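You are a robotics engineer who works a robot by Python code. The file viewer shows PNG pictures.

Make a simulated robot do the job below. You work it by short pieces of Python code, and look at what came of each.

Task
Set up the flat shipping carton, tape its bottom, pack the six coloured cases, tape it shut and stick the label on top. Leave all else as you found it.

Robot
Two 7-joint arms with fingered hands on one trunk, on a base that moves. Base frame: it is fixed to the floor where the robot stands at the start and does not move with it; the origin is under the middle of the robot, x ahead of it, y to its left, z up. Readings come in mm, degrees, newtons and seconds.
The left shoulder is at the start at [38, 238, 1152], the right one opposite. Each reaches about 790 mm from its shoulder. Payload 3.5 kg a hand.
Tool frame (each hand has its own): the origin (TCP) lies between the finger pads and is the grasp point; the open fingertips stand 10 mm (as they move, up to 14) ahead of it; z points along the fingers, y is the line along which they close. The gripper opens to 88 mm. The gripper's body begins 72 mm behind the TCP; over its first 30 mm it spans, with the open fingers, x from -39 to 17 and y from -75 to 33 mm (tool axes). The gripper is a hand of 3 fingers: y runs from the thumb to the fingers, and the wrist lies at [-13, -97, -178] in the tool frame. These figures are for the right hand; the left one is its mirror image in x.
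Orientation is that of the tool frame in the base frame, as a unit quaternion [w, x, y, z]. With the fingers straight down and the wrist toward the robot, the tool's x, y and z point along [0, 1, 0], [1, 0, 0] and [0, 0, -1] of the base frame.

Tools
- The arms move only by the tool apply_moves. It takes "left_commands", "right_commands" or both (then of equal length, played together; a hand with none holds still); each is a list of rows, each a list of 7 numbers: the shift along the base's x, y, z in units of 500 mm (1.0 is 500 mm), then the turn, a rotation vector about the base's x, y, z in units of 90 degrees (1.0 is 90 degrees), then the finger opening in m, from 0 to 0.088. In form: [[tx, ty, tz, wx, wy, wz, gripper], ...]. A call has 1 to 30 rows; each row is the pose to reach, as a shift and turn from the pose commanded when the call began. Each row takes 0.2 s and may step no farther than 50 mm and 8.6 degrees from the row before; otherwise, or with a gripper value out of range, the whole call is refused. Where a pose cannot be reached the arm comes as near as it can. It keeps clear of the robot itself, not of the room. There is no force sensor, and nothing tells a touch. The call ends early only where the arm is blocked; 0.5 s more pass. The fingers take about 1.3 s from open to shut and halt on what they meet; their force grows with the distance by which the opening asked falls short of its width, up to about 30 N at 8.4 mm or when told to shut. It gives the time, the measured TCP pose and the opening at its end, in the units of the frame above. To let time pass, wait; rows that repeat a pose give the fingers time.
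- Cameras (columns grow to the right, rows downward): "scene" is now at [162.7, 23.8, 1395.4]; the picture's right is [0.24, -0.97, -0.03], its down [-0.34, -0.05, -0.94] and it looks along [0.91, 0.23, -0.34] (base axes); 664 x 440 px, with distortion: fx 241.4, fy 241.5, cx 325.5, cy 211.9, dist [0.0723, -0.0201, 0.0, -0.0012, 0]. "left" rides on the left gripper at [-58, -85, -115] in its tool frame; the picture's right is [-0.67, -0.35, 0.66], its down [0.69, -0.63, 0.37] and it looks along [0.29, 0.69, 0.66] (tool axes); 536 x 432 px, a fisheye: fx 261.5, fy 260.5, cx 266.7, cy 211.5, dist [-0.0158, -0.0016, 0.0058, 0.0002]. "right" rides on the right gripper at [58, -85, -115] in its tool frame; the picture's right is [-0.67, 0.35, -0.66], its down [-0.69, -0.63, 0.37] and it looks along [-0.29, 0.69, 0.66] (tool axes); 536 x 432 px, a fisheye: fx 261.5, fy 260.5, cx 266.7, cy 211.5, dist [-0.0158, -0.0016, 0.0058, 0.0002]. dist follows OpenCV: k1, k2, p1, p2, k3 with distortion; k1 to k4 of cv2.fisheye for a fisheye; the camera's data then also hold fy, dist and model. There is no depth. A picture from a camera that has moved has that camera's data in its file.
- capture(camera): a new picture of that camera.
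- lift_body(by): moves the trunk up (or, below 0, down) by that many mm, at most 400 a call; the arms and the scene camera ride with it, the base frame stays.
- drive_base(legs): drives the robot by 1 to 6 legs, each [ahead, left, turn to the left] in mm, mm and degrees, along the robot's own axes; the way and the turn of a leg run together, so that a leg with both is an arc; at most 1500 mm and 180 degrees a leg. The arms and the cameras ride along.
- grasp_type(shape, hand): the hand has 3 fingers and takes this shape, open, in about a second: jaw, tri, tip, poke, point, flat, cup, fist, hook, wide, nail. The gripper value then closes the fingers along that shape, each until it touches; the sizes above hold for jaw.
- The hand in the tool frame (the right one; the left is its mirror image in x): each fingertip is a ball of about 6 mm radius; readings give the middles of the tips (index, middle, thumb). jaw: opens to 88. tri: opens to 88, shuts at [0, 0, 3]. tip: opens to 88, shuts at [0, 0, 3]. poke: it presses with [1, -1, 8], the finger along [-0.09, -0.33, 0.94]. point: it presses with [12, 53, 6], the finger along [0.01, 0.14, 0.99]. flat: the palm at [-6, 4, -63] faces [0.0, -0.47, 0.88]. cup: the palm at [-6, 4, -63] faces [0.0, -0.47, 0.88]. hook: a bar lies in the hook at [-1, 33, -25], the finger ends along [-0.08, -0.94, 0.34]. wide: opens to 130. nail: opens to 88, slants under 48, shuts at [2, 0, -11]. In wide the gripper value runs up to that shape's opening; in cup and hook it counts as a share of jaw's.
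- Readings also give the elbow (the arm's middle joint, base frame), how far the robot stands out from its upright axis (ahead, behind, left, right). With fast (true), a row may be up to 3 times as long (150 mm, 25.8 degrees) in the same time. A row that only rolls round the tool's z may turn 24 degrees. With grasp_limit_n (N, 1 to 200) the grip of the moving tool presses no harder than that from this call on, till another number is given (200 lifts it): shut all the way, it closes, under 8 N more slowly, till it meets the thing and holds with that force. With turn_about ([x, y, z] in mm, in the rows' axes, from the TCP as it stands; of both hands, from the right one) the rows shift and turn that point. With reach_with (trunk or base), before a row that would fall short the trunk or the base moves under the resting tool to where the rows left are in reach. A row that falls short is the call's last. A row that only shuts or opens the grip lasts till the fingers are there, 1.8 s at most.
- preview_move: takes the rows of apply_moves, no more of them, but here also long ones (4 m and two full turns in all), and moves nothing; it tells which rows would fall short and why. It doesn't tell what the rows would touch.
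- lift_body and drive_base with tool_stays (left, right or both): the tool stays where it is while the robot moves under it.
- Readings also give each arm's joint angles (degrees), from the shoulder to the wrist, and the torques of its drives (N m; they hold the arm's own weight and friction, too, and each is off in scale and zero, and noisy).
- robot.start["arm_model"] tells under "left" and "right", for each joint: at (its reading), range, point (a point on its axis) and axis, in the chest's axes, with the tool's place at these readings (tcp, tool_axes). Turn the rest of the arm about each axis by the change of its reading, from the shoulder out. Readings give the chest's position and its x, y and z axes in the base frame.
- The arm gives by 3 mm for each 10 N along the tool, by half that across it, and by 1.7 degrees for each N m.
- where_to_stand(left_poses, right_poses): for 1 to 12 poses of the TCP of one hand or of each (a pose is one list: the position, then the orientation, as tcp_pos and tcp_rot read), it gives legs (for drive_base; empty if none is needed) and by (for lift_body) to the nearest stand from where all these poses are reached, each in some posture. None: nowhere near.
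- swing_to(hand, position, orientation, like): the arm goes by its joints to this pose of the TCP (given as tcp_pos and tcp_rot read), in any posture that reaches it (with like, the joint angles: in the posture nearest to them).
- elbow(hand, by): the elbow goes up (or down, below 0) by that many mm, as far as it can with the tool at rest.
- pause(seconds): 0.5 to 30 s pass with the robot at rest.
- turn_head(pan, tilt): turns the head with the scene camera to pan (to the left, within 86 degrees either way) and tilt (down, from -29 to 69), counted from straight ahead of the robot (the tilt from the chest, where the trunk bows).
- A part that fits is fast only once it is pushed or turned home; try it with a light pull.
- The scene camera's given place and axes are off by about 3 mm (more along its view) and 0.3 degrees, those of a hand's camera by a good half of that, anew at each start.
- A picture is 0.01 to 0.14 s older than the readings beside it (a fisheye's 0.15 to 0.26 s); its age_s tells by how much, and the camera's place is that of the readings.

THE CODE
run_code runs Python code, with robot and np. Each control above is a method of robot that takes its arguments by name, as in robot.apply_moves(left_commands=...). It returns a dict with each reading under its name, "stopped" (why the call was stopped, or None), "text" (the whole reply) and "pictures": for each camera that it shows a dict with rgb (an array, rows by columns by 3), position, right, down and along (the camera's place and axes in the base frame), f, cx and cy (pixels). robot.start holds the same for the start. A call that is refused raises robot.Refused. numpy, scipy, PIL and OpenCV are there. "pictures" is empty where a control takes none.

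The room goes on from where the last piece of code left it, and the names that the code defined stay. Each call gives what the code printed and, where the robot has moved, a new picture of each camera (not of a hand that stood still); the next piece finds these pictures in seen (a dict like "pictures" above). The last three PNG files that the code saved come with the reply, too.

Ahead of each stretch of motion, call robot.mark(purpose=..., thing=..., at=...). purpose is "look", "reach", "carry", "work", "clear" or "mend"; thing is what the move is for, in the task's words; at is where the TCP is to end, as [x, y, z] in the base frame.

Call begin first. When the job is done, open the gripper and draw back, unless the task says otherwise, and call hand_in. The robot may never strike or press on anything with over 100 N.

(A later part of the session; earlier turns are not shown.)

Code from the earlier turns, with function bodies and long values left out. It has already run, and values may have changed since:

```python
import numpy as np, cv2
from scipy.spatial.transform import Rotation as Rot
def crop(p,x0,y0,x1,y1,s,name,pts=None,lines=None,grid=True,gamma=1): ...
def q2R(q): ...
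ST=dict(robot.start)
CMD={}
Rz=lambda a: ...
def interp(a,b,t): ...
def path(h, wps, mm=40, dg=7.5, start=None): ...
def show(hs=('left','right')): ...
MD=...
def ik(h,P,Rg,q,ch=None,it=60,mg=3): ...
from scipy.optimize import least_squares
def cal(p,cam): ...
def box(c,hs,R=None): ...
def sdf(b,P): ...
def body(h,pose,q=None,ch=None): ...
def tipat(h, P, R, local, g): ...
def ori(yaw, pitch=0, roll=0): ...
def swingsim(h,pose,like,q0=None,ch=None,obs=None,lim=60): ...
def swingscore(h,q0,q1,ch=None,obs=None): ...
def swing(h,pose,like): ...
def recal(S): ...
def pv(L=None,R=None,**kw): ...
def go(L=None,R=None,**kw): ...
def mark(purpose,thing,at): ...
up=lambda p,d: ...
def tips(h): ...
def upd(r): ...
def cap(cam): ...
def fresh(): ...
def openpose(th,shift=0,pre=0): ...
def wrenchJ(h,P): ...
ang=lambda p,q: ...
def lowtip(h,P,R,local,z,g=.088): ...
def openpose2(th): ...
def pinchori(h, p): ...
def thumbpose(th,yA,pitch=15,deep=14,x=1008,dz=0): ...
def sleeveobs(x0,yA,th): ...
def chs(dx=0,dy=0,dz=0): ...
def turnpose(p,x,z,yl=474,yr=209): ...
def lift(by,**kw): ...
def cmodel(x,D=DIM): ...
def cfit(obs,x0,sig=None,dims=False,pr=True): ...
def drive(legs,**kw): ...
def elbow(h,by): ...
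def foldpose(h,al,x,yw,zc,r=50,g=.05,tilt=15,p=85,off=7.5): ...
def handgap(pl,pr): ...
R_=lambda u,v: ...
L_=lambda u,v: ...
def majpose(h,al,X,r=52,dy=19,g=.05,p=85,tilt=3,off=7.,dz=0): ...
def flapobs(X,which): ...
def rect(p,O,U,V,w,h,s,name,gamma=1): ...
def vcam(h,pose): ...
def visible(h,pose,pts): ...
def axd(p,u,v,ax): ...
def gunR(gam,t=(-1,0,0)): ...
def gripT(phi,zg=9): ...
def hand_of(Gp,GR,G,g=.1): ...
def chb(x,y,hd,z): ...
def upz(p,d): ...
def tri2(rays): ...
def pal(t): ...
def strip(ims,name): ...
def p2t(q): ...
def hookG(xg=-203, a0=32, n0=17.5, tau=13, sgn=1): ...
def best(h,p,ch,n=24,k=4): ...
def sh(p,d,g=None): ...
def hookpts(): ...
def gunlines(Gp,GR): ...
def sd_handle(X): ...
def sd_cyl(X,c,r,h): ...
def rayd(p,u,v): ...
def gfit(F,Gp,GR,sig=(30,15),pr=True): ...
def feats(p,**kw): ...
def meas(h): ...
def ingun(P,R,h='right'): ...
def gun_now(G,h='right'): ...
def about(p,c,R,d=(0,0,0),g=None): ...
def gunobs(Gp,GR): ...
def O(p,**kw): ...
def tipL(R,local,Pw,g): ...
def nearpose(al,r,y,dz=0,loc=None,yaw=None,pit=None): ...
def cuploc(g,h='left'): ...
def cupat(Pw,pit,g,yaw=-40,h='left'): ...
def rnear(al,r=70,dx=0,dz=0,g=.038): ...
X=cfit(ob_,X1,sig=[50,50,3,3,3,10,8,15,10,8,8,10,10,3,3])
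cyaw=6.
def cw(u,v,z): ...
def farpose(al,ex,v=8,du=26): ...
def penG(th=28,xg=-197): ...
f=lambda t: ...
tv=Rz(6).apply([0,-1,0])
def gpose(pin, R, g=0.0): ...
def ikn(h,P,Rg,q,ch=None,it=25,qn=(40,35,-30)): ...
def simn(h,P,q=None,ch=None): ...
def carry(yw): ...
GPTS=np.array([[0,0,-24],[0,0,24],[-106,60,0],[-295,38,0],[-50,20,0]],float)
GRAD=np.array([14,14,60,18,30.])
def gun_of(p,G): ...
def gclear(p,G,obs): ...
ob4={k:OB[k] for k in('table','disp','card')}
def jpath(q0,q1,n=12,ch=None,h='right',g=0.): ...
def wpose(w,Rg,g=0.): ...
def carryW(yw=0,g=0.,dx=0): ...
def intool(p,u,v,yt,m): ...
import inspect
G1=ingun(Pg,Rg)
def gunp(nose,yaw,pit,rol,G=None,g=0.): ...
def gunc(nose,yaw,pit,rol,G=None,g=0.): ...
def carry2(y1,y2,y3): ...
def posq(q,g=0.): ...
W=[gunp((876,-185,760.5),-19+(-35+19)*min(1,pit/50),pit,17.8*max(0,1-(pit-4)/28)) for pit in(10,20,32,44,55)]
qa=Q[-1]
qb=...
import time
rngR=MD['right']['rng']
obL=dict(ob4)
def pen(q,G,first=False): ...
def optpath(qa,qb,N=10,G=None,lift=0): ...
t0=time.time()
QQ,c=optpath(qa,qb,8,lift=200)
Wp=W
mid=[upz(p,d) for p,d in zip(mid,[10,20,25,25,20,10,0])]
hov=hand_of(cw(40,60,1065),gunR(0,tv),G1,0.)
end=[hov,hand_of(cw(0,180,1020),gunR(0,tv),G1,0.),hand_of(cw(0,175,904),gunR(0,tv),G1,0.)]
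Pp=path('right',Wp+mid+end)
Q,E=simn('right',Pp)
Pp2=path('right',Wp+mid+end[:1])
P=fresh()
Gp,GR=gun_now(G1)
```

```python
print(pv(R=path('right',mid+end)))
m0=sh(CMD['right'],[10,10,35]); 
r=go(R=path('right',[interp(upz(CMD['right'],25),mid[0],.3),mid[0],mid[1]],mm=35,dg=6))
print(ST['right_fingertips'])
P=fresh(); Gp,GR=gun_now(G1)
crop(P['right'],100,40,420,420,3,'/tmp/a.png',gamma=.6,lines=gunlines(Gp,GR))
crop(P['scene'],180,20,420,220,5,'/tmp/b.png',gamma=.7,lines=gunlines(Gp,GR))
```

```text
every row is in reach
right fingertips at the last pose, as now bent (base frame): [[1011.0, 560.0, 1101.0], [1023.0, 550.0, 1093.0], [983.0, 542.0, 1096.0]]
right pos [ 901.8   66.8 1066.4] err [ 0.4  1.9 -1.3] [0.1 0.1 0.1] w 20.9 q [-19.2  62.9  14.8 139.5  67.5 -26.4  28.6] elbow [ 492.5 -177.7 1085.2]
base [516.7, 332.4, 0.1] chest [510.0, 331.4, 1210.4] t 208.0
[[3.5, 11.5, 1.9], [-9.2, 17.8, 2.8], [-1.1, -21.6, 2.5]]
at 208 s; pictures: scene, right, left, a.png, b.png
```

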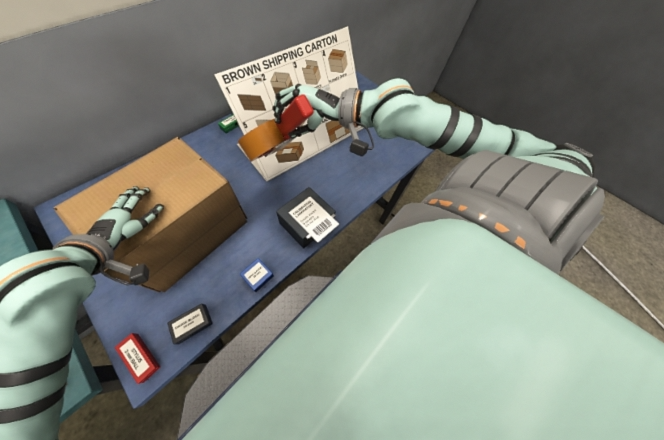

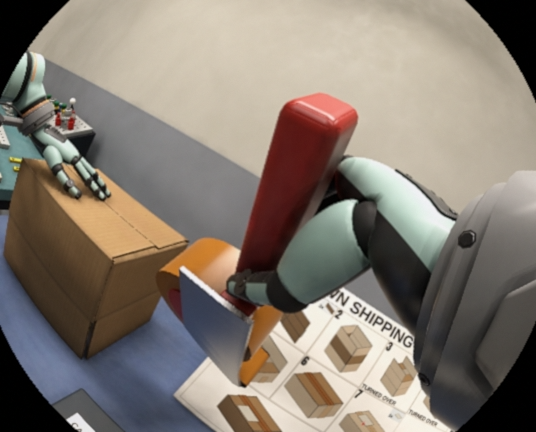

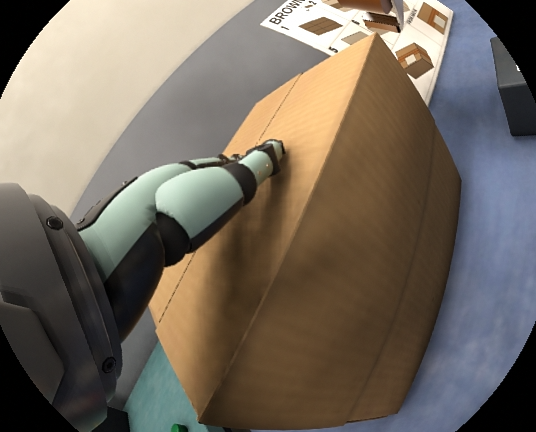

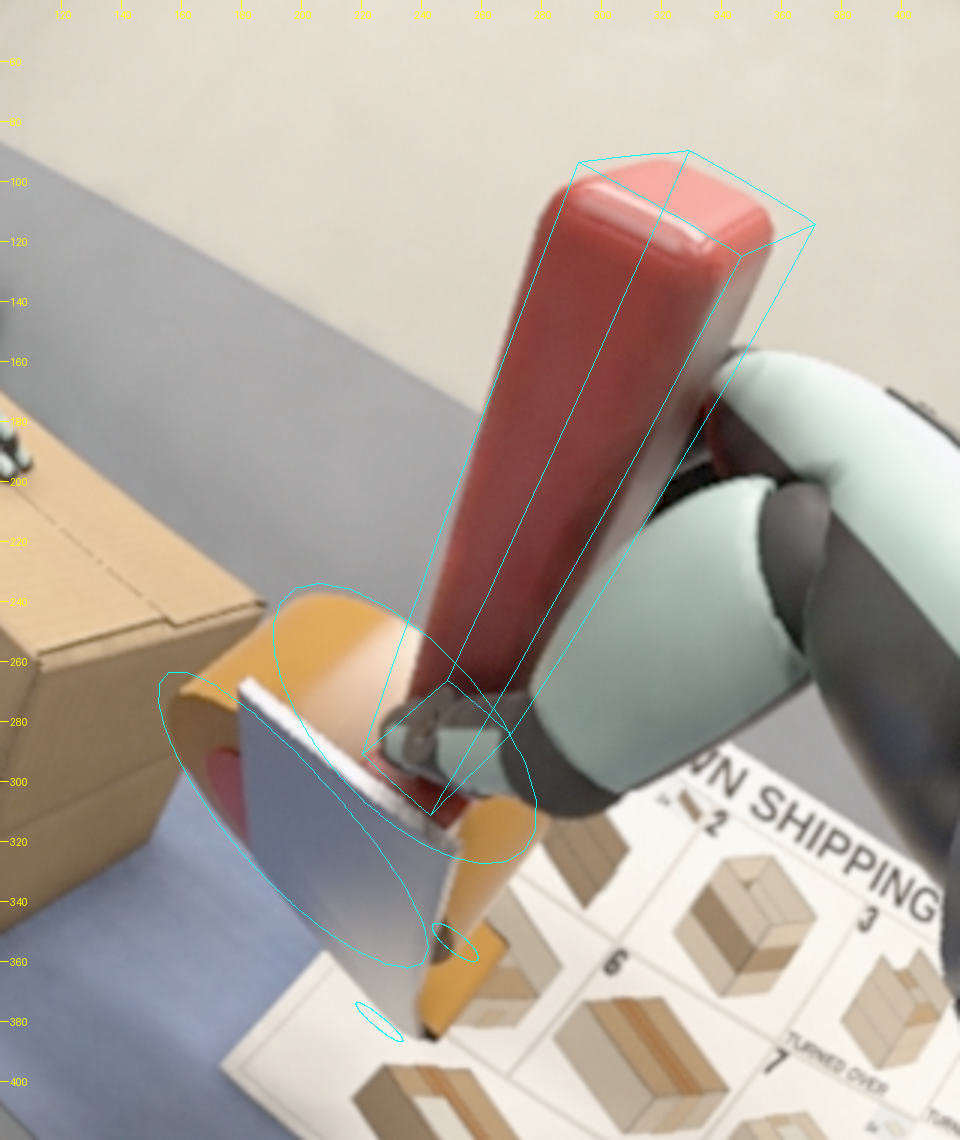

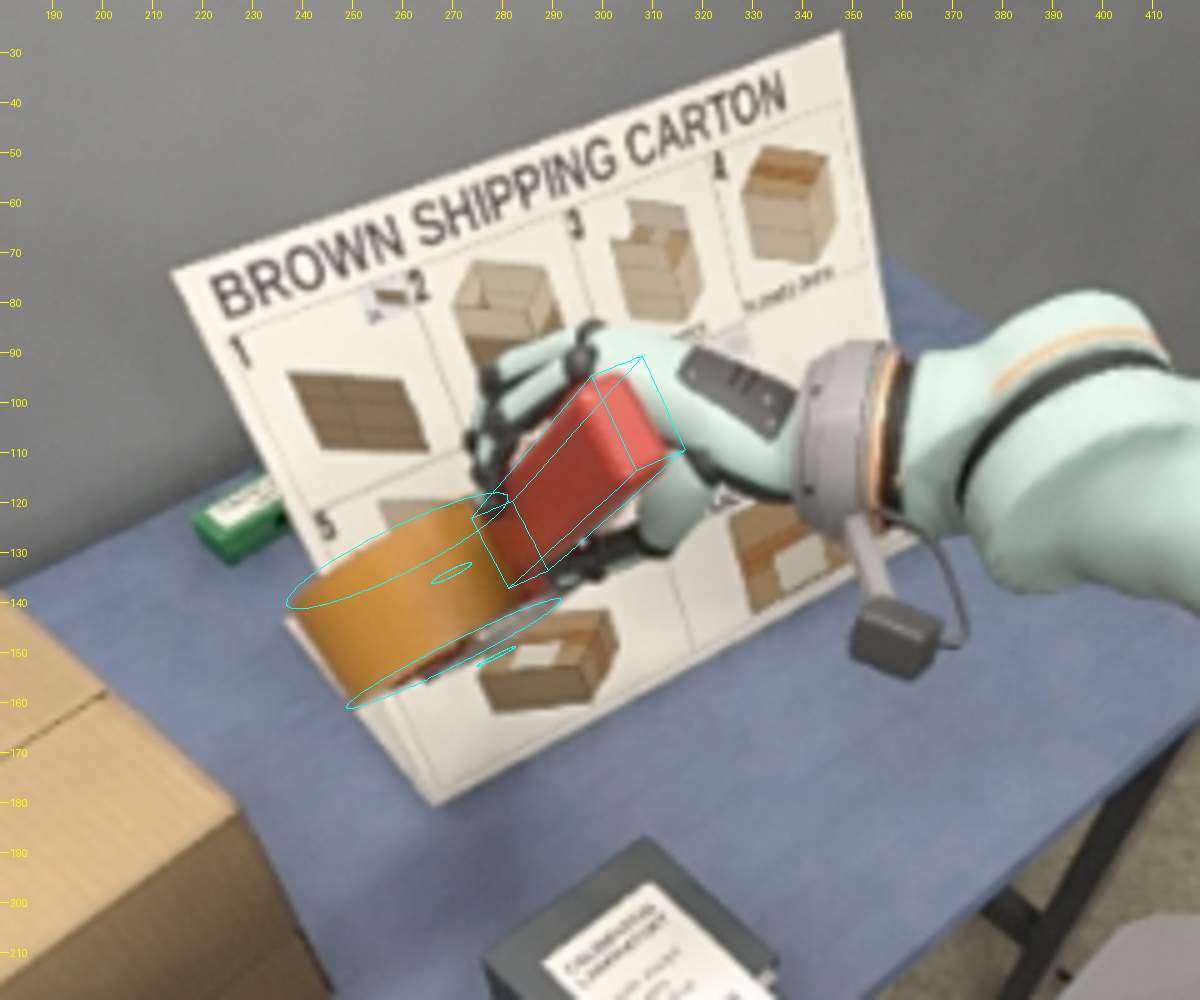

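```python
top=[cw(u,v,955.5) for u,v in((-93,131.5),(93,131.5),(93,-131.5),(-93,-131.5),(-93,131.5))]
seam=[cw(0,131.5,955.5),cw(0,-131.5,955.5)]
vert=[[cw(u,v,955.5),cw(u,v,761)] for u,v in((-93,131.5),(93,-131.5),(-93,-131.5))]
crop(P['right'],0,130,210,370,5,'/tmp/a.png',gamma=.7,lines=[top,seam]+vert)
crop(P['scene'],40,120,260,300,5,'/tmp/b.png',gamma=.7,lines=[top,seam]+vert)
crop(P['left'],130,20,480,432,3,'/tmp/c.png',gamma=.7,lines=[top,seam]+vert)
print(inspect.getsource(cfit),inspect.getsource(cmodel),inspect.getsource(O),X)
```

```text
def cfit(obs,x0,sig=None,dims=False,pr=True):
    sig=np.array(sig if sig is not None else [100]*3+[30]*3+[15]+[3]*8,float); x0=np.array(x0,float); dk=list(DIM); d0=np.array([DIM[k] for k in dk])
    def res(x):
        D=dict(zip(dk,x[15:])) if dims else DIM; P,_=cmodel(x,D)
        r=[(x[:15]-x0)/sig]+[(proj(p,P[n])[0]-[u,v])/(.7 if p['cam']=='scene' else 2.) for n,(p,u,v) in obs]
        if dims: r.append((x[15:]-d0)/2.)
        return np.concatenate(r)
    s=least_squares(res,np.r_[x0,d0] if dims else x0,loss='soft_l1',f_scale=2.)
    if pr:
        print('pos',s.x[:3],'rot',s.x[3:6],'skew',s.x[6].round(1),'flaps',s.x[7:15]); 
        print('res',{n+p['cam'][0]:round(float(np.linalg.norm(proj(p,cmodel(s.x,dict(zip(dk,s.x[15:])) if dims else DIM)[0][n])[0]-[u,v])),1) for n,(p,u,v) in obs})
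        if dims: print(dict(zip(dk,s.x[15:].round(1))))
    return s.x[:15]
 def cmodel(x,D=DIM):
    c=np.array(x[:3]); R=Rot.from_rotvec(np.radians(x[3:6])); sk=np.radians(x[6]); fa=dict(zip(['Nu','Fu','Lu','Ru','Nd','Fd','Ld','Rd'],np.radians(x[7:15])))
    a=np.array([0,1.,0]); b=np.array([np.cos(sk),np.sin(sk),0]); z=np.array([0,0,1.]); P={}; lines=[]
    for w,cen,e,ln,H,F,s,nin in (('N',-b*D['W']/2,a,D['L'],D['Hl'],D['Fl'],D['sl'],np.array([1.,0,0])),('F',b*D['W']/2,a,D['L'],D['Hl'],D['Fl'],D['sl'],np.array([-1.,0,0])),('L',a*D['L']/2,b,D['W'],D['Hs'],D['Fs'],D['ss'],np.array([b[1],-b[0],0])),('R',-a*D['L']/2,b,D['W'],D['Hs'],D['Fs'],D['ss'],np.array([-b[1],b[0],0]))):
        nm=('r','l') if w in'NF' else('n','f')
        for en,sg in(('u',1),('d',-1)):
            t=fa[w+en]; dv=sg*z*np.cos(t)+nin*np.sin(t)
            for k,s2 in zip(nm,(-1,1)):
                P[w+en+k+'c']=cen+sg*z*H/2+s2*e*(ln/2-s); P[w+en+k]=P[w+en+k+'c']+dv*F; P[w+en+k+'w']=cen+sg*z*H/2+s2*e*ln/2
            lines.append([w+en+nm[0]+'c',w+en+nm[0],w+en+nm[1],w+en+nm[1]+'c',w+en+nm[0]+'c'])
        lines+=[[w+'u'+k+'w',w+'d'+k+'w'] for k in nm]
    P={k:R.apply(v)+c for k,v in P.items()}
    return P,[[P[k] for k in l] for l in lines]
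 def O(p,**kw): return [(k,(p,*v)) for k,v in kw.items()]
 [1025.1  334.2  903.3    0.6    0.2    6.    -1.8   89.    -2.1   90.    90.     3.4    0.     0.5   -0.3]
at 208 s; pictures: a.png, b.png, c.png
```

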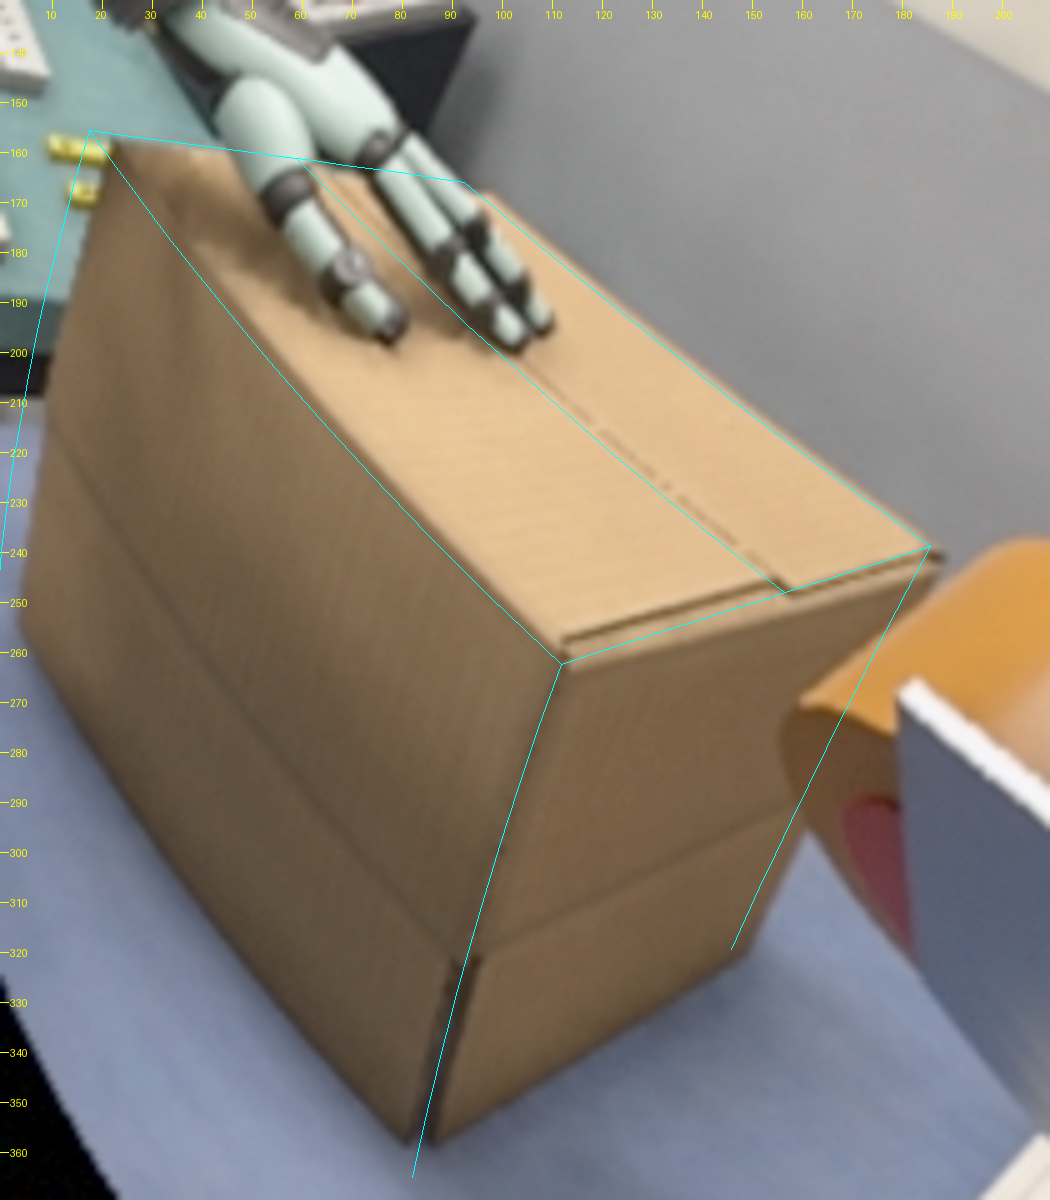

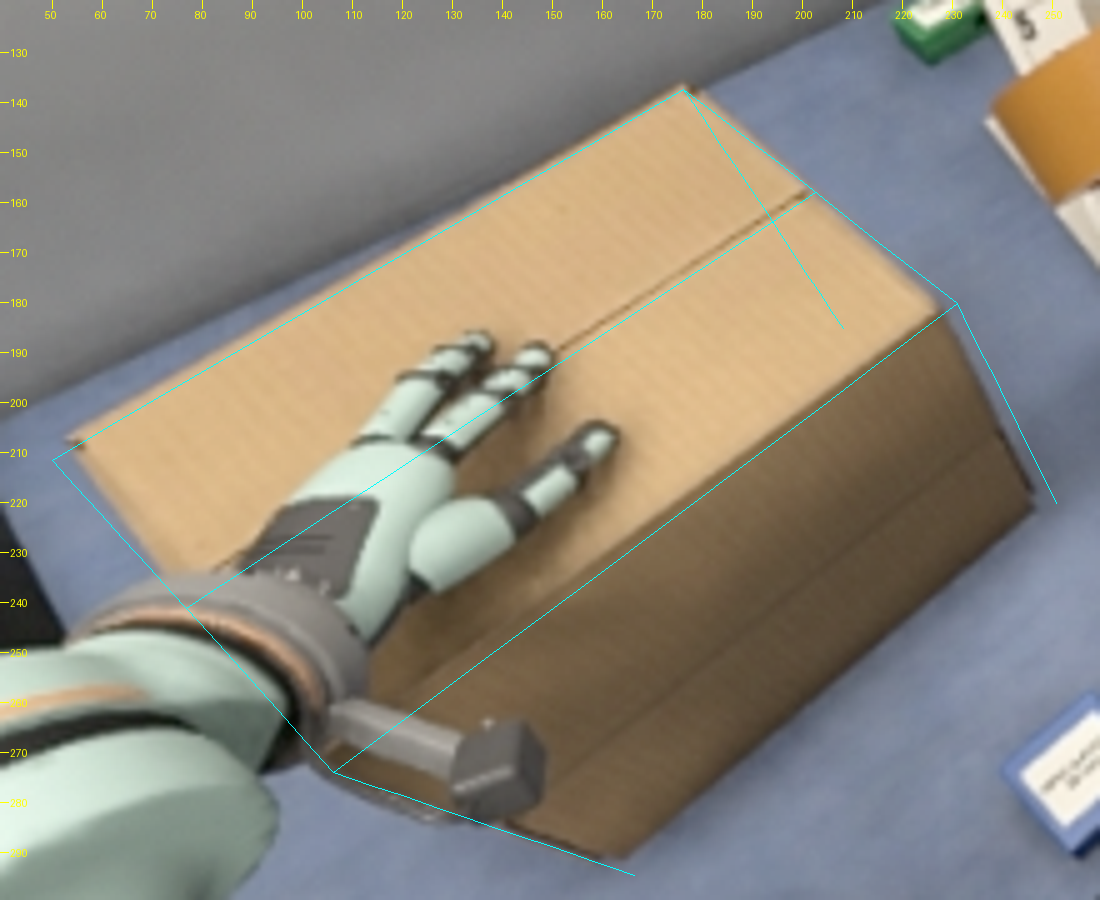

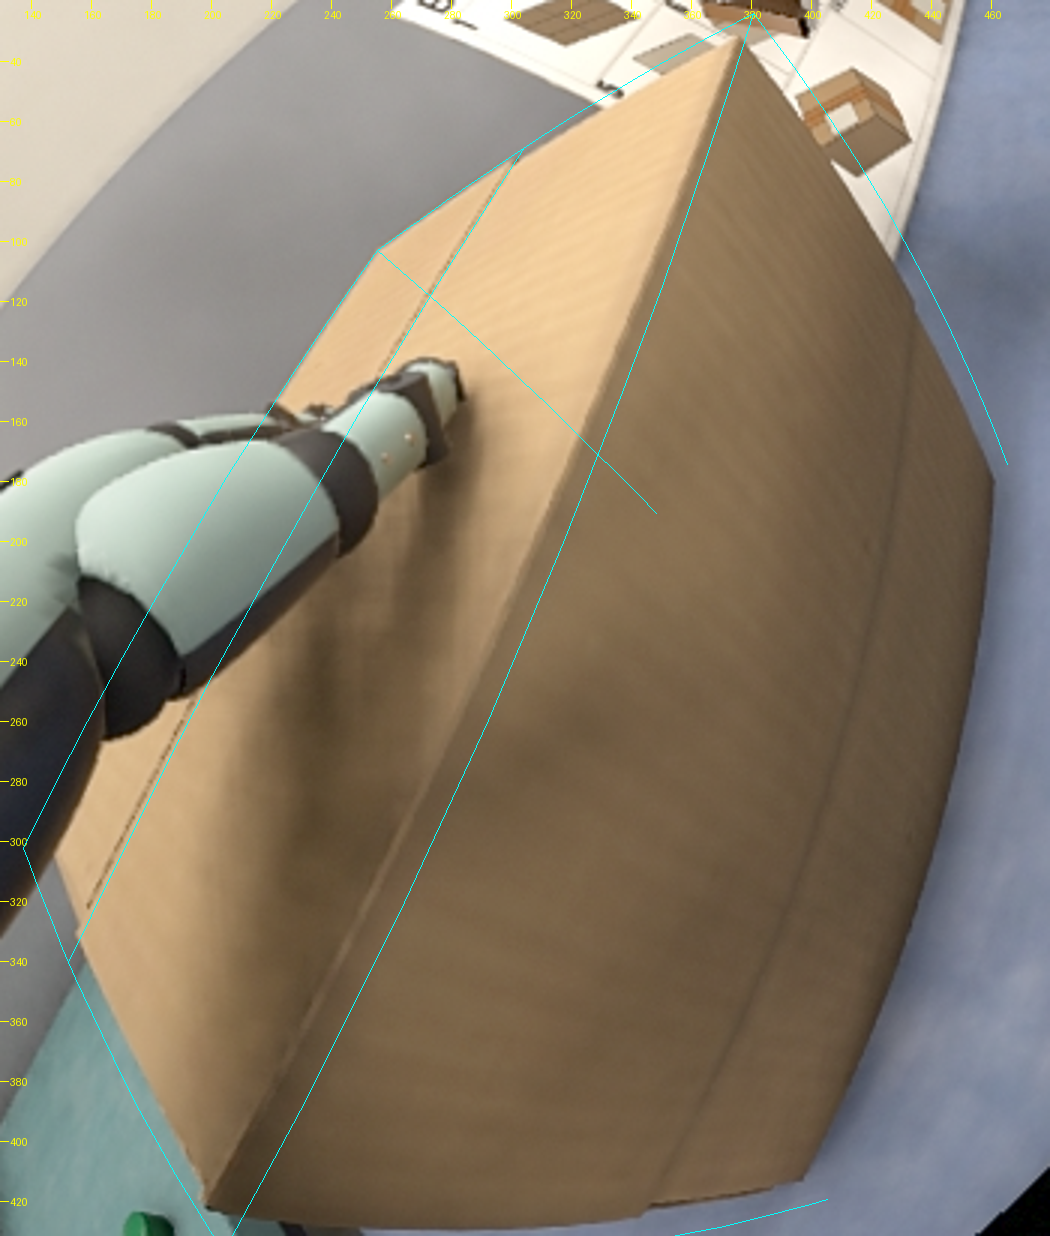

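```python
X0=X.copy(); X0[7:11]=90
ob=O(P['right'],Nurc=(112,257.5),Furc=(186,239),Nur=(155,245),Fur=(157.5,247.5),Ndr=(81.5,358.5),Rdn=(86.5,358.5),Rdf=(149,320.5),Nulc=(22,157.5),Ndl=(4,256),Ndrc=(90.5,321))
ob+=O(P['scene'],Furc=(176,137),Fulc=(53.5,207.5),Nurc=(226.5,181.5),Nur=(201,158.5),Ndr=(246,221),Ndl=(163.5,291))
ob+=O(P['left'],Nurc=(374,32),Nulc=(197.5,420),Ndl=(397,412.5),Ndr=(461,180),Furc=(256,102.5),Nur=(301,73),Nul=(155,330),Ndlc=(346,421))
X=cfit(ob,X0,[20]*3+[3,3,10]+[5]+[3]*8)
Pc,_=cmodel(X)
for k in('Nul','Nur','Ful','Fur','Nulc','Nurc','Fulc','Furc','Lunw','Lufw','Runw','Rufw'): print(k,Pc[k].round(1))
print(tips('left').round(1)); show(['left'])
```

```text
pos [1030.9  333.8  903.9] rot [ 0.3 -0.1  5.2] skew -1.3 flaps [89.8 90.3 90.  90.   1.1  0.   0.5 -1.8]
res {'Nurcr': 2.4, 'Furcr': 0.7, 'Nurr': 1.8, 'Furr': 0.6, 'Ndrr': 0.4, 'Rdnr': 1.1, 'Rdfr': 1.4, 'Nulcr': 0.6, 'Ndlr': 1.9, 'Ndrcr': 0.9, 'Furcs': 0.7, 'Fulcs': 1.6, 'Nurcs': 0.2, 'Nurs': 1.4, 'Ndrs': 0.7, 'Ndls': 0.7, 'Nurcl': 1.8, 'Nulcl': 3.1, 'Ndll': 1.4, 'Ndrl': 1.5, 'Furcl': 2.6, 'Nurl': 0.6, 'Null': 2.6, 'Ndlcl': 1.6}
Nul [1016.8  461.4  956.3]
Nur [1039.6  209.5  955.2]
Ful [1022.1  457.7  955.4]
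Fur [1044.9  205.8  954.3]
Nulc [928.1 453.4 955.7]
Nurc [950.9 201.5 954.6]
Fulc [1110.7  465.7  956.2]
Furc [1133.5  213.8  955. ]
Lunw [927.9 456.4 952.7]
Lufw [1110.4  468.7  953.2]
Runw [951.2 198.5 951.6]
Rufw [1133.8  210.8  952. ]
[[1031.   329.1  958.7]
 [1051.2  343.1  959. ]
 [ 980.9  330.6  961.5]]
left pos [982.5 380.  922.9] err [ 0.5 -2.2  5.1] [-0.6 -0.9 -0.1] w 48.8 q [ 25.9  23.6 -31.4 116.6  42.7 -78.6  39. ] elbow [692.5 668.6 952.2]
base [516.7, 332.4, 0.1] chest [510.0, 331.4, 1210.4] t 208.0
at 208 s; pictures: none, as the robot has not moved
```

```python
C0=np.array([1030.9,333.8,0.]); cyaw=5.2; tv=Rz(cyaw).apply([0,-1,0])
def wc(Pw): return Rz(-cyaw).apply(np.array(Pw,float)-C0)
L=CMD['left']; 
for nm,l in dict(wrist=[13,-97,-178],cam=[-58,-85,-115],palm=[6,4,-63],body=[11,-21,-87]).items(): print(nm,wc(L[0]+L[1].apply(l)).round())
print(wc(tips('left')).round())
```

```text
wrist [-145.  151. 1064.]
cam [-168.   78. 1007.]
palm [-50.  65. 980.]
body [-71.  88. 996.]
[[ -0.  -5. 959.]
 [ 21.   7. 959.]
 [-50.   1. 962.]]
at 208 s; pictures: none, as the robot has not moved
```

```python
def lgap(p,G,L=None,ql=None):
    L=L or CMD['left']; A,ra,ta=body('left',L,np.array(ST['left_joint angles']) if ql is None else ql)
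    P_,R_=gun_of(p,G); Xg=R_.apply(GPTS)+P_; d=np.linalg.norm(A[:,None]-Xg[None],axis=2)-ra[:,None]-GRAD[None]; i,j=np.unravel_index(d.argmin(),d.shape); return round(d.min()),ta[i],GPTS[j].round().tolist()
def armgap(p,qr,L=None):
    A,ra,ta=body('left',L or CMD['left'],np.array(ST['left_joint angles'])); B,rb,tb=body('right',p,qr); d=np.linalg.norm(A[:,None]-B[None],axis=2)-ra[:,None]-rb[None]; i,j=np.unravel_index(d.argmin(),d.shape); return round(d.min()),ta[i],tb[j]
def TP(v,z,gam,u=0,G=None): return hand_of(cw(u,v,z),gunR(gam,tv),G or G1,0.)
q=np.array([83,7,-51,76,72,-76,85.])
for a in((60,1065,0,40),(120,1045,0,20),(180,1020,0,0),(175,904,0,0),(143,904,0,0),(143,955,0,0),(133,967,5,0),(110,967,10,0),(80,967,12,0)):
    p=TP(*a); q,e=ikn('right',p[0],p[1],q); print(a,q.round(),lgap(p,G1),armgap(p,q))
```

```text
(60, 1065, 0, 40) [ 95.  21. -38.  69.  96. -91.  75.] (54, 'palm', [0.0, 0.0, -24.0]) (207, 'fore', 'thumb')
(120, 1045, 0, 20) [ 97.  14. -41.  69.  90. -88.  80.] (41, 'palm', [0.0, 0.0, -24.0]) (176, 'fore', 'thumb')
(180, 1020, 0, 0) [ 98.   7. -44.  66.  84. -84.  84.] (43, 'ring', [0.0, 0.0, -24.0]) (156, 'fore', 'thumb')
(175, 904, 0, 0) [ 84.   6. -50.  73.  71. -76.  84.] (53, 'ring', [-106.0, 60.0, 0.0]) (73, 'fore', 'ring')
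(143, 904, 0, 0) [ 80.  11. -49.  79.  73. -78.  84.] (30, 'ring', [-106.0, 60.0, 0.0]) (79, 'fore', 'ring')
(143, 955, 0, 0) [ 86.  11. -45.  78.  78. -83.  85.] (35, 'wrist', [-106.0, 60.0, 0.0]) (108, 'fore', 'thumb')
(133, 967, 5, 0) [ 82.  16. -42.  84.  79. -82.  85.] (30, 'wrist', [-106.0, 60.0, 0.0]) (112, 'fore', 'thumb')
(110, 967, 10, 0) [ 75.  21. -38.  91.  81. -80.  83.] (18, 'palm', [0.0, 0.0, -24.0]) (115, 'fore', 'thumb')
(80, 967, 12, 0) [ 71.  26. -35.  95.  83. -79.  80.] (0, 'palm', [0.0, 0.0, -24.0]) (125, 'fore', 'thumb')
at 208 s; pictures: none, as the robot has not moved
```

```python
r=upd(robot.turn_head(pan=5,tilt=40))
hov=TP(60,1065,0,40)
Pp=path('right',mid[2:]+[hov,TP(130,1045,0,20),TP(180,1010,0,0)],mm=38,dg=6)
mark('carry','tape gun',Pp[-1][0])
r=go(R=Pp)
print(ST['right_fingertips'])
P=fresh(); Gp,GR=gun_now(G1)
crop(P['right'],100,40,420,420,3,'/tmp/a.png',gamma=.6,lines=gunlines(Gp,GR))
crop(P['scene'],150,0,450,260,4,'/tmp/b.png',gamma=.7,lines=gunlines(Gp,GR))
```

```text
right pos [1015.   556.7 1209.6] err [ 3.2 -0.7  2.8] [ 0.1 -0.3 -0.2] w 20.8 q [102.8  13.5 -57.1  69.8  90.2 -73.9  86.8] elbow [ 862.4  166.9 1273. ]
base [516.6, 332.4, 0.1] chest [512.2, 334.4, 1210.3] t 214.6
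[[3.5, 11.5, 1.9], [-10.4, 17.9, 3.4], [0.3, -21.8, 2.6]]
at 215 s; pictures: scene, right, a.png, b.png
```

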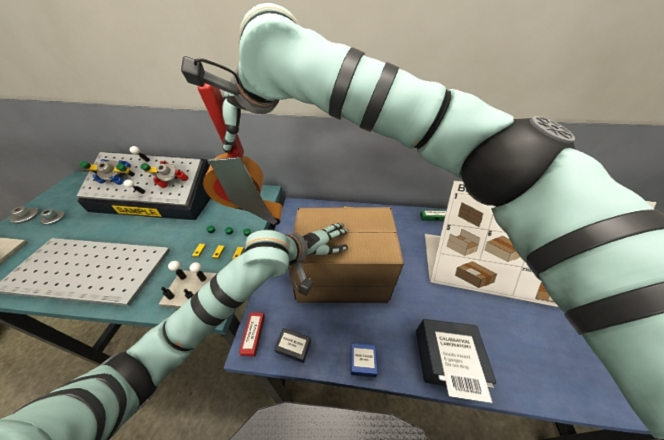

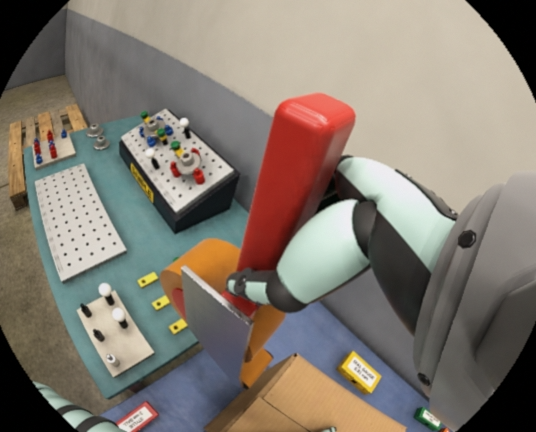

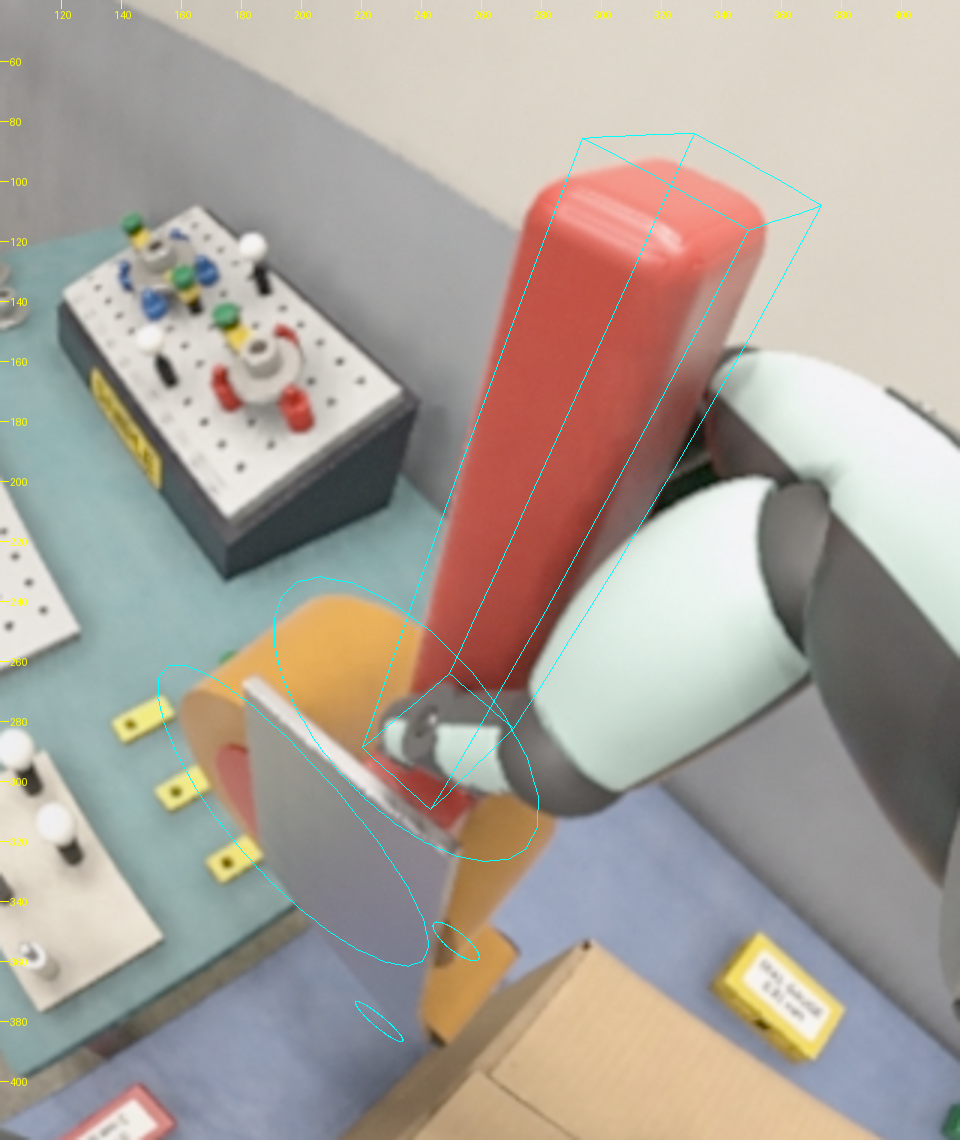

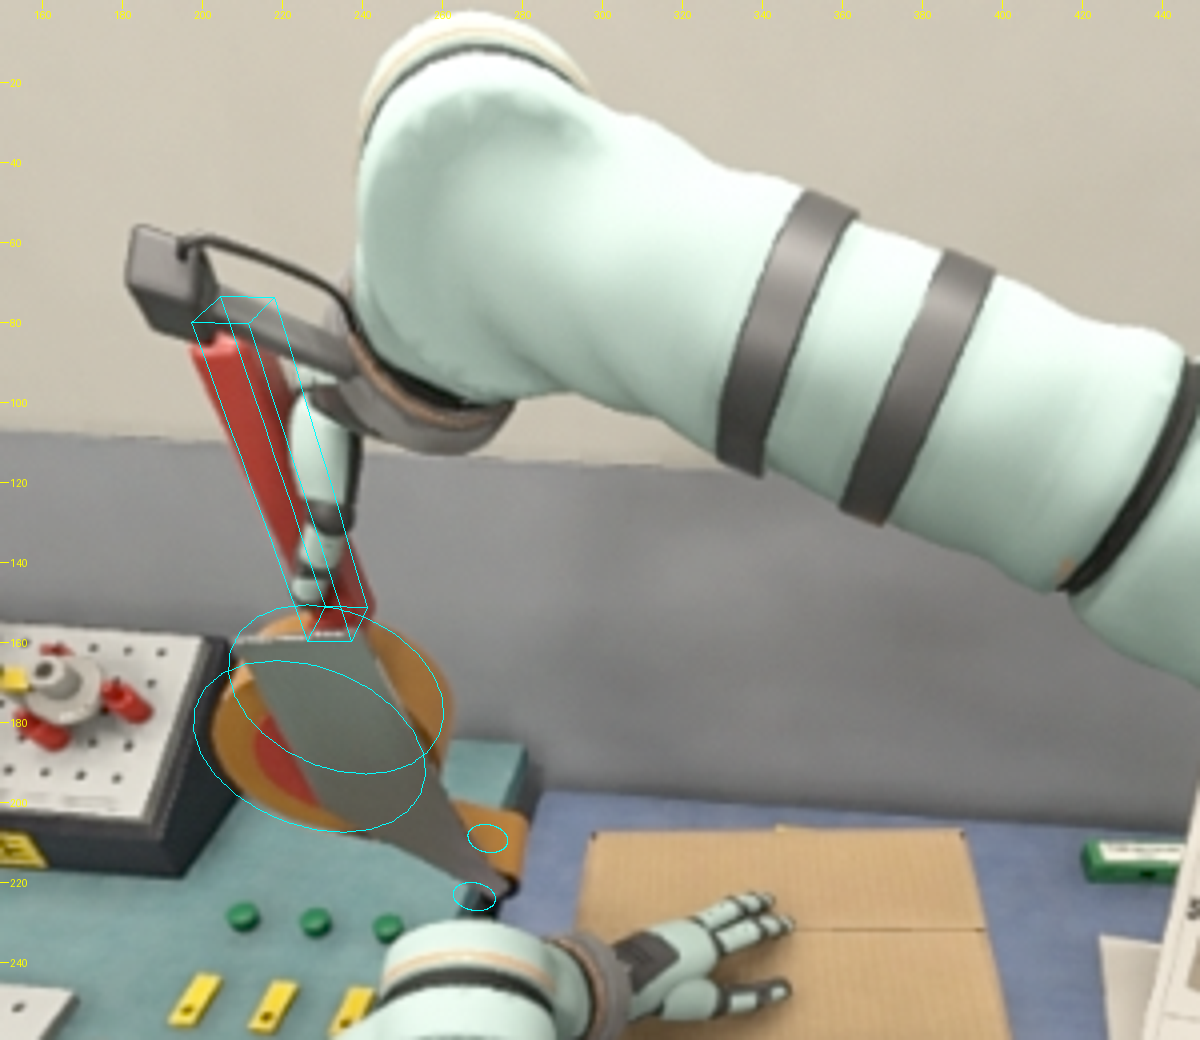

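```python
crop(P['scene'],190,140,300,240,10,'/tmp/a.png',gamma=.7)
crop(P['right'],150,225,310,400,6,'/tmp/b.png',gamma=.7)
crop(P['right'],255,80,375,200,6,'/tmp/c.png',gamma=.7)
```

```text
at 215 s; pictures: a.png, b.png, c.png
```

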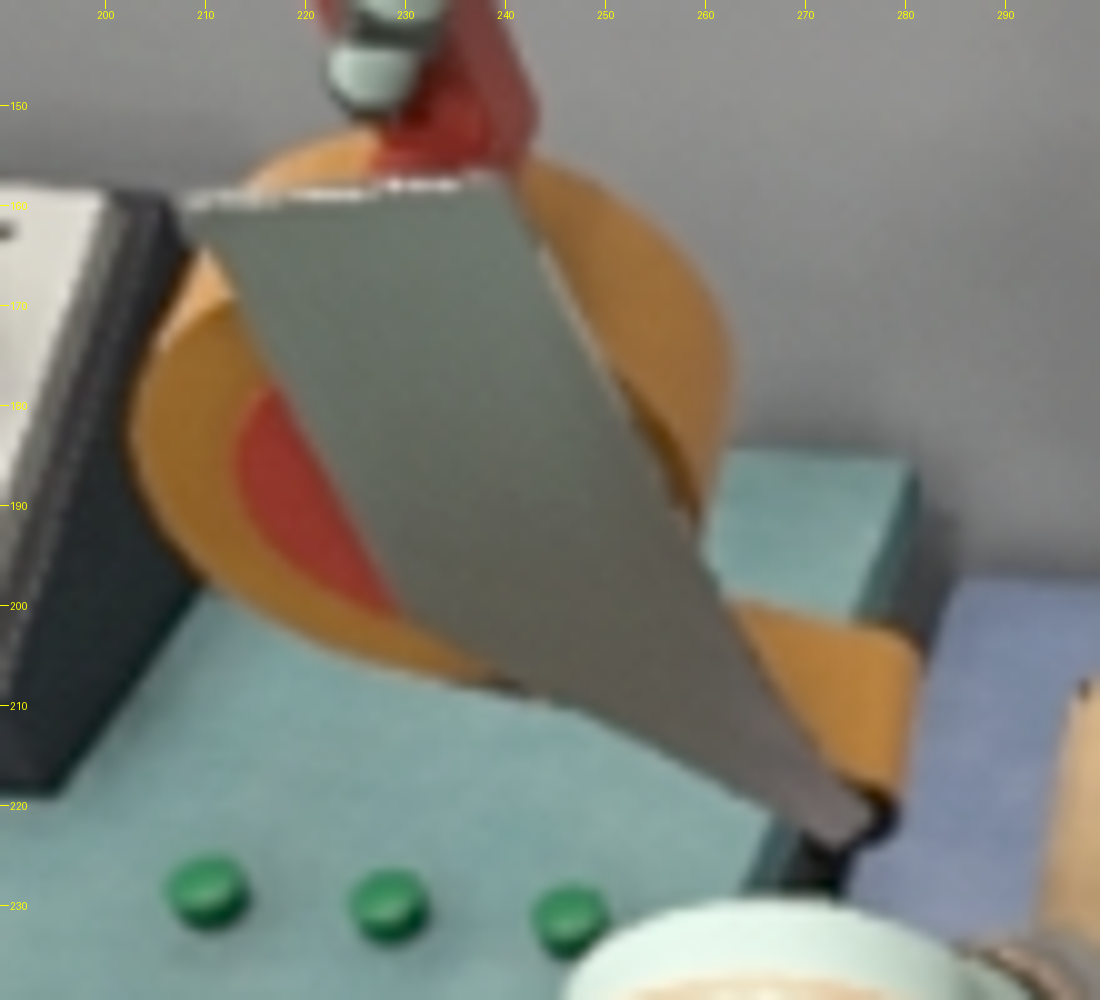

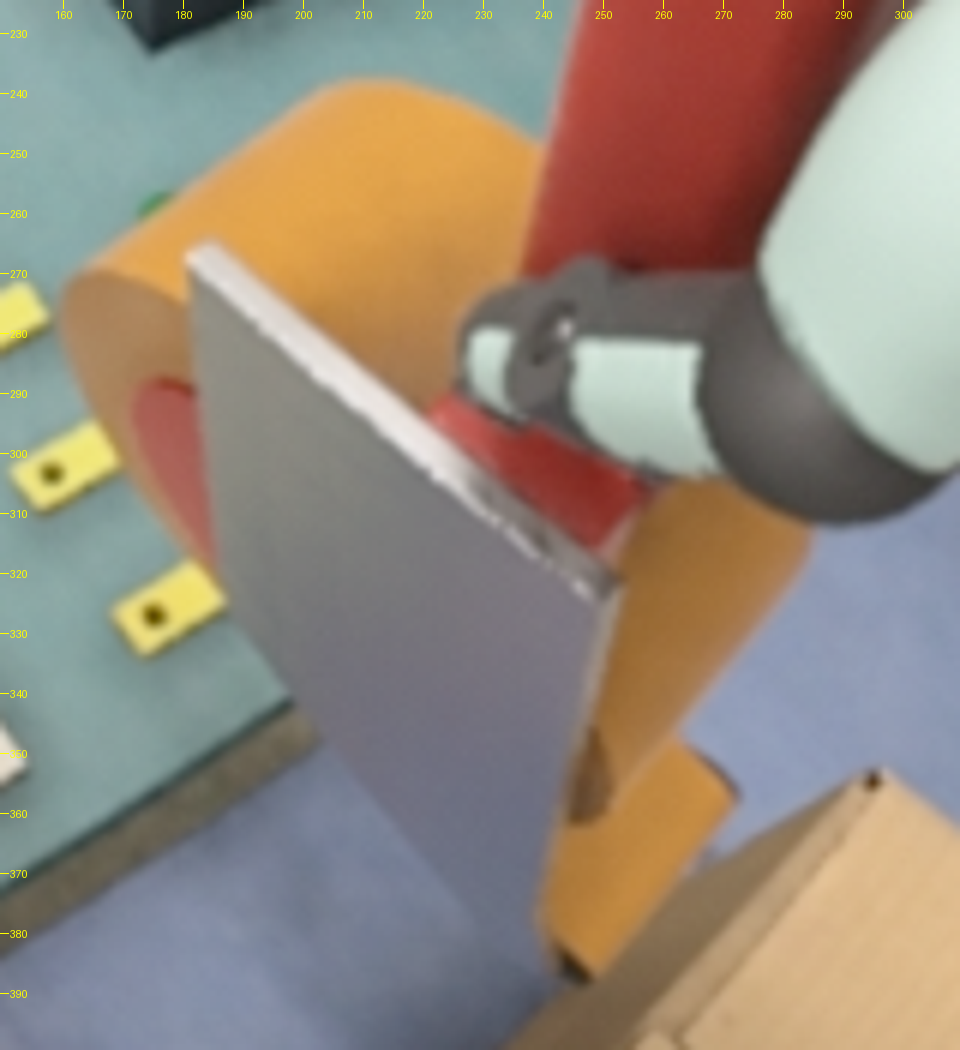

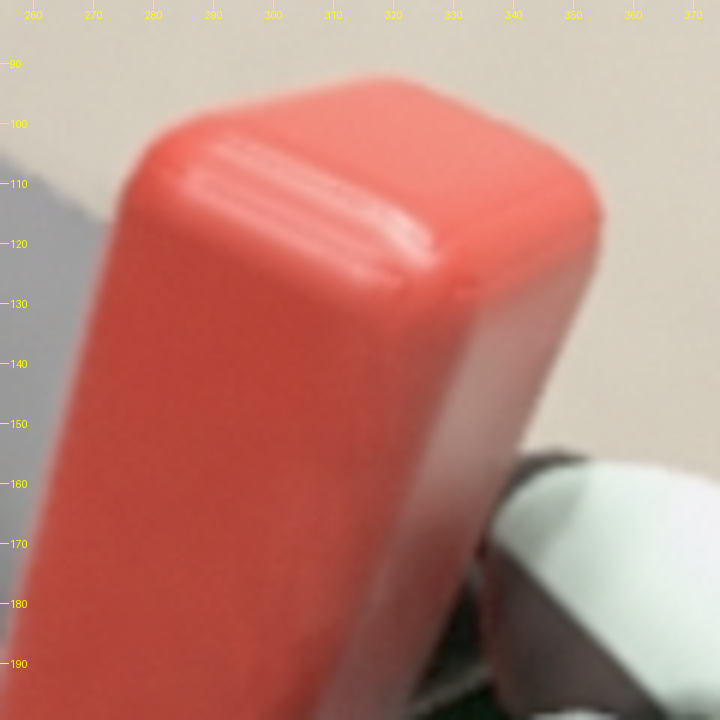

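```python
def campose(p): return np.array(p['position'],float),Rot.from_matrix(np.stack([p['right'],p['down'],p['along']],1))
REL={}
for h in('left','right'):
    p0=cal(robot.start['pictures'][h],h); c,R=campose(p0); Rt=q2R(robot.start[h+'_tcp_rot']); REL[h]=(R.inv().apply(np.array(robot.start[h+'_tcp_pos'])-c),R.inv()*Rt)
def toolof(p): c,R=campose(p); a,b=REL[p['cam']]; return [c+R.apply(a),R*b]
hm=toolof(P['right']); print(hm[0],meas('right')[0],CMD['right'][0],np.degrees((hm[1]*meas('right')[1].inv()).as_rotvec()))
F=feats(P['right'],handle=[(274,115),(262,160),(247,225),(237,268),(355,118),(342,153),(320,197),(300,96),(318,92.3),(338,100)],roll=[(212,237.5),(190,249),(168,265),(235,247),(284.5,315),(270,338),(255,357)],rim_m=[(159.7,276),(165,293),(175,309)],roller=[(272,358.5),(262,371),(250,386)])
F+=feats(P['scene'],at_roller_m=[(273.5,220.7)],roller=[(281.7,207),(280.5,215)],rim_m=[(202.5,181),(206,193),(214,200.5),(226,205.5),(236,208),(209,170.5),(255,182)],rim=[(221,153.7),(250,158.5),(259,166),(262.7,175)],handle=[(197.5,88),(212,120),(243,150)])
Gp,GR=gun_of([hm[0],hm[1],0],G1)
Pg,Rg=gfit(F,Gp,GR)
G2=(Rg.inv().apply(hm[0]-Pg),Rg.inv()*hm[1]); print(G2[0],G1[0],np.degrees((G2[1]*G1[1].inv()).as_rotvec()))
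print('roller in carton',wc(Pg),'rot vs ideal (gun axes)',np.degrees((gunR(0,tv).inv()*Rg).as_rotvec()))
print('tips in gun',Rg.inv().apply(hm[0]+hm[1].apply(ST['right_fingertips'])-Pg).round(1))
crop(P['right'],130,70,400,400,3,'/tmp/a.png',gamma=.7,lines=gunlines(Pg,Rg))
crop(P['scene'],180,70,300,240,6,'/tmp/b.png',gamma=.7,lines=gunlines(Pg,Rg))
```

```text
[1013.2  555.  1209.1] [1015.   556.7 1209.6] [1011.8  557.4 1206.8] [ 0.2 -0.2  0.3]
roller [1029.2  502.  1011.4] euler zyx [-42.1  86.1 -48.5]
[('rhandle', -0.0), ('rhandle', -0.2), ('rhandle', -1.2), ('rhandle', -2.0), ('rhandle', -0.0), ('rhandle', 0.9), ('rhandle', 0.5), ('rhandle', -0.3), ('rhandle', -0.1), ('rhandle', 0.4), ('rroll', 0.5), ('rroll', -0.0), ('rroll', 0.2), ('rroll', -0.1), ('rroll', -0.7), ('rroll', -0.1), ('rroll', 0.6), ('rrim-', -0.8), ('rrim-', -0.7), ('rrim-', -0.7), ('rroller', 1.5), ('rroller', 1.2), ('rroller', 1.9), ('s@roller-', 2.4), ('sroller', 0.5), ('sroller', 0.3), ('srim-', 0.8), ('srim-', 1.8), ('srim-', 1.7), ('srim-', 0.1), ('srim-', 1.2), ('srim-', 0.6), ('srim-', -2.7), ('srim', -0.2), ('srim', -1.7), ('srim', -1.2), ('srim', -2.2), ('shandle', 0.8), ('shandle', 0.1), ('shandle', 1.1)]
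[-200.4   44.4   -1. ] [-196.8   44.4    1.3] [1.1 2.1 3.1]
roller in carton [  13.5  167.6 1011.4] rot vs ideal (gun axes) [-1.2 -2.6 -2.9]
tips in gun [[-201.1   51.4    8.9]
 [-192.9   42.7   18.5]
 [-197.4   39.8  -22.3]]
at 215 s; pictures: a.png, b.png
```

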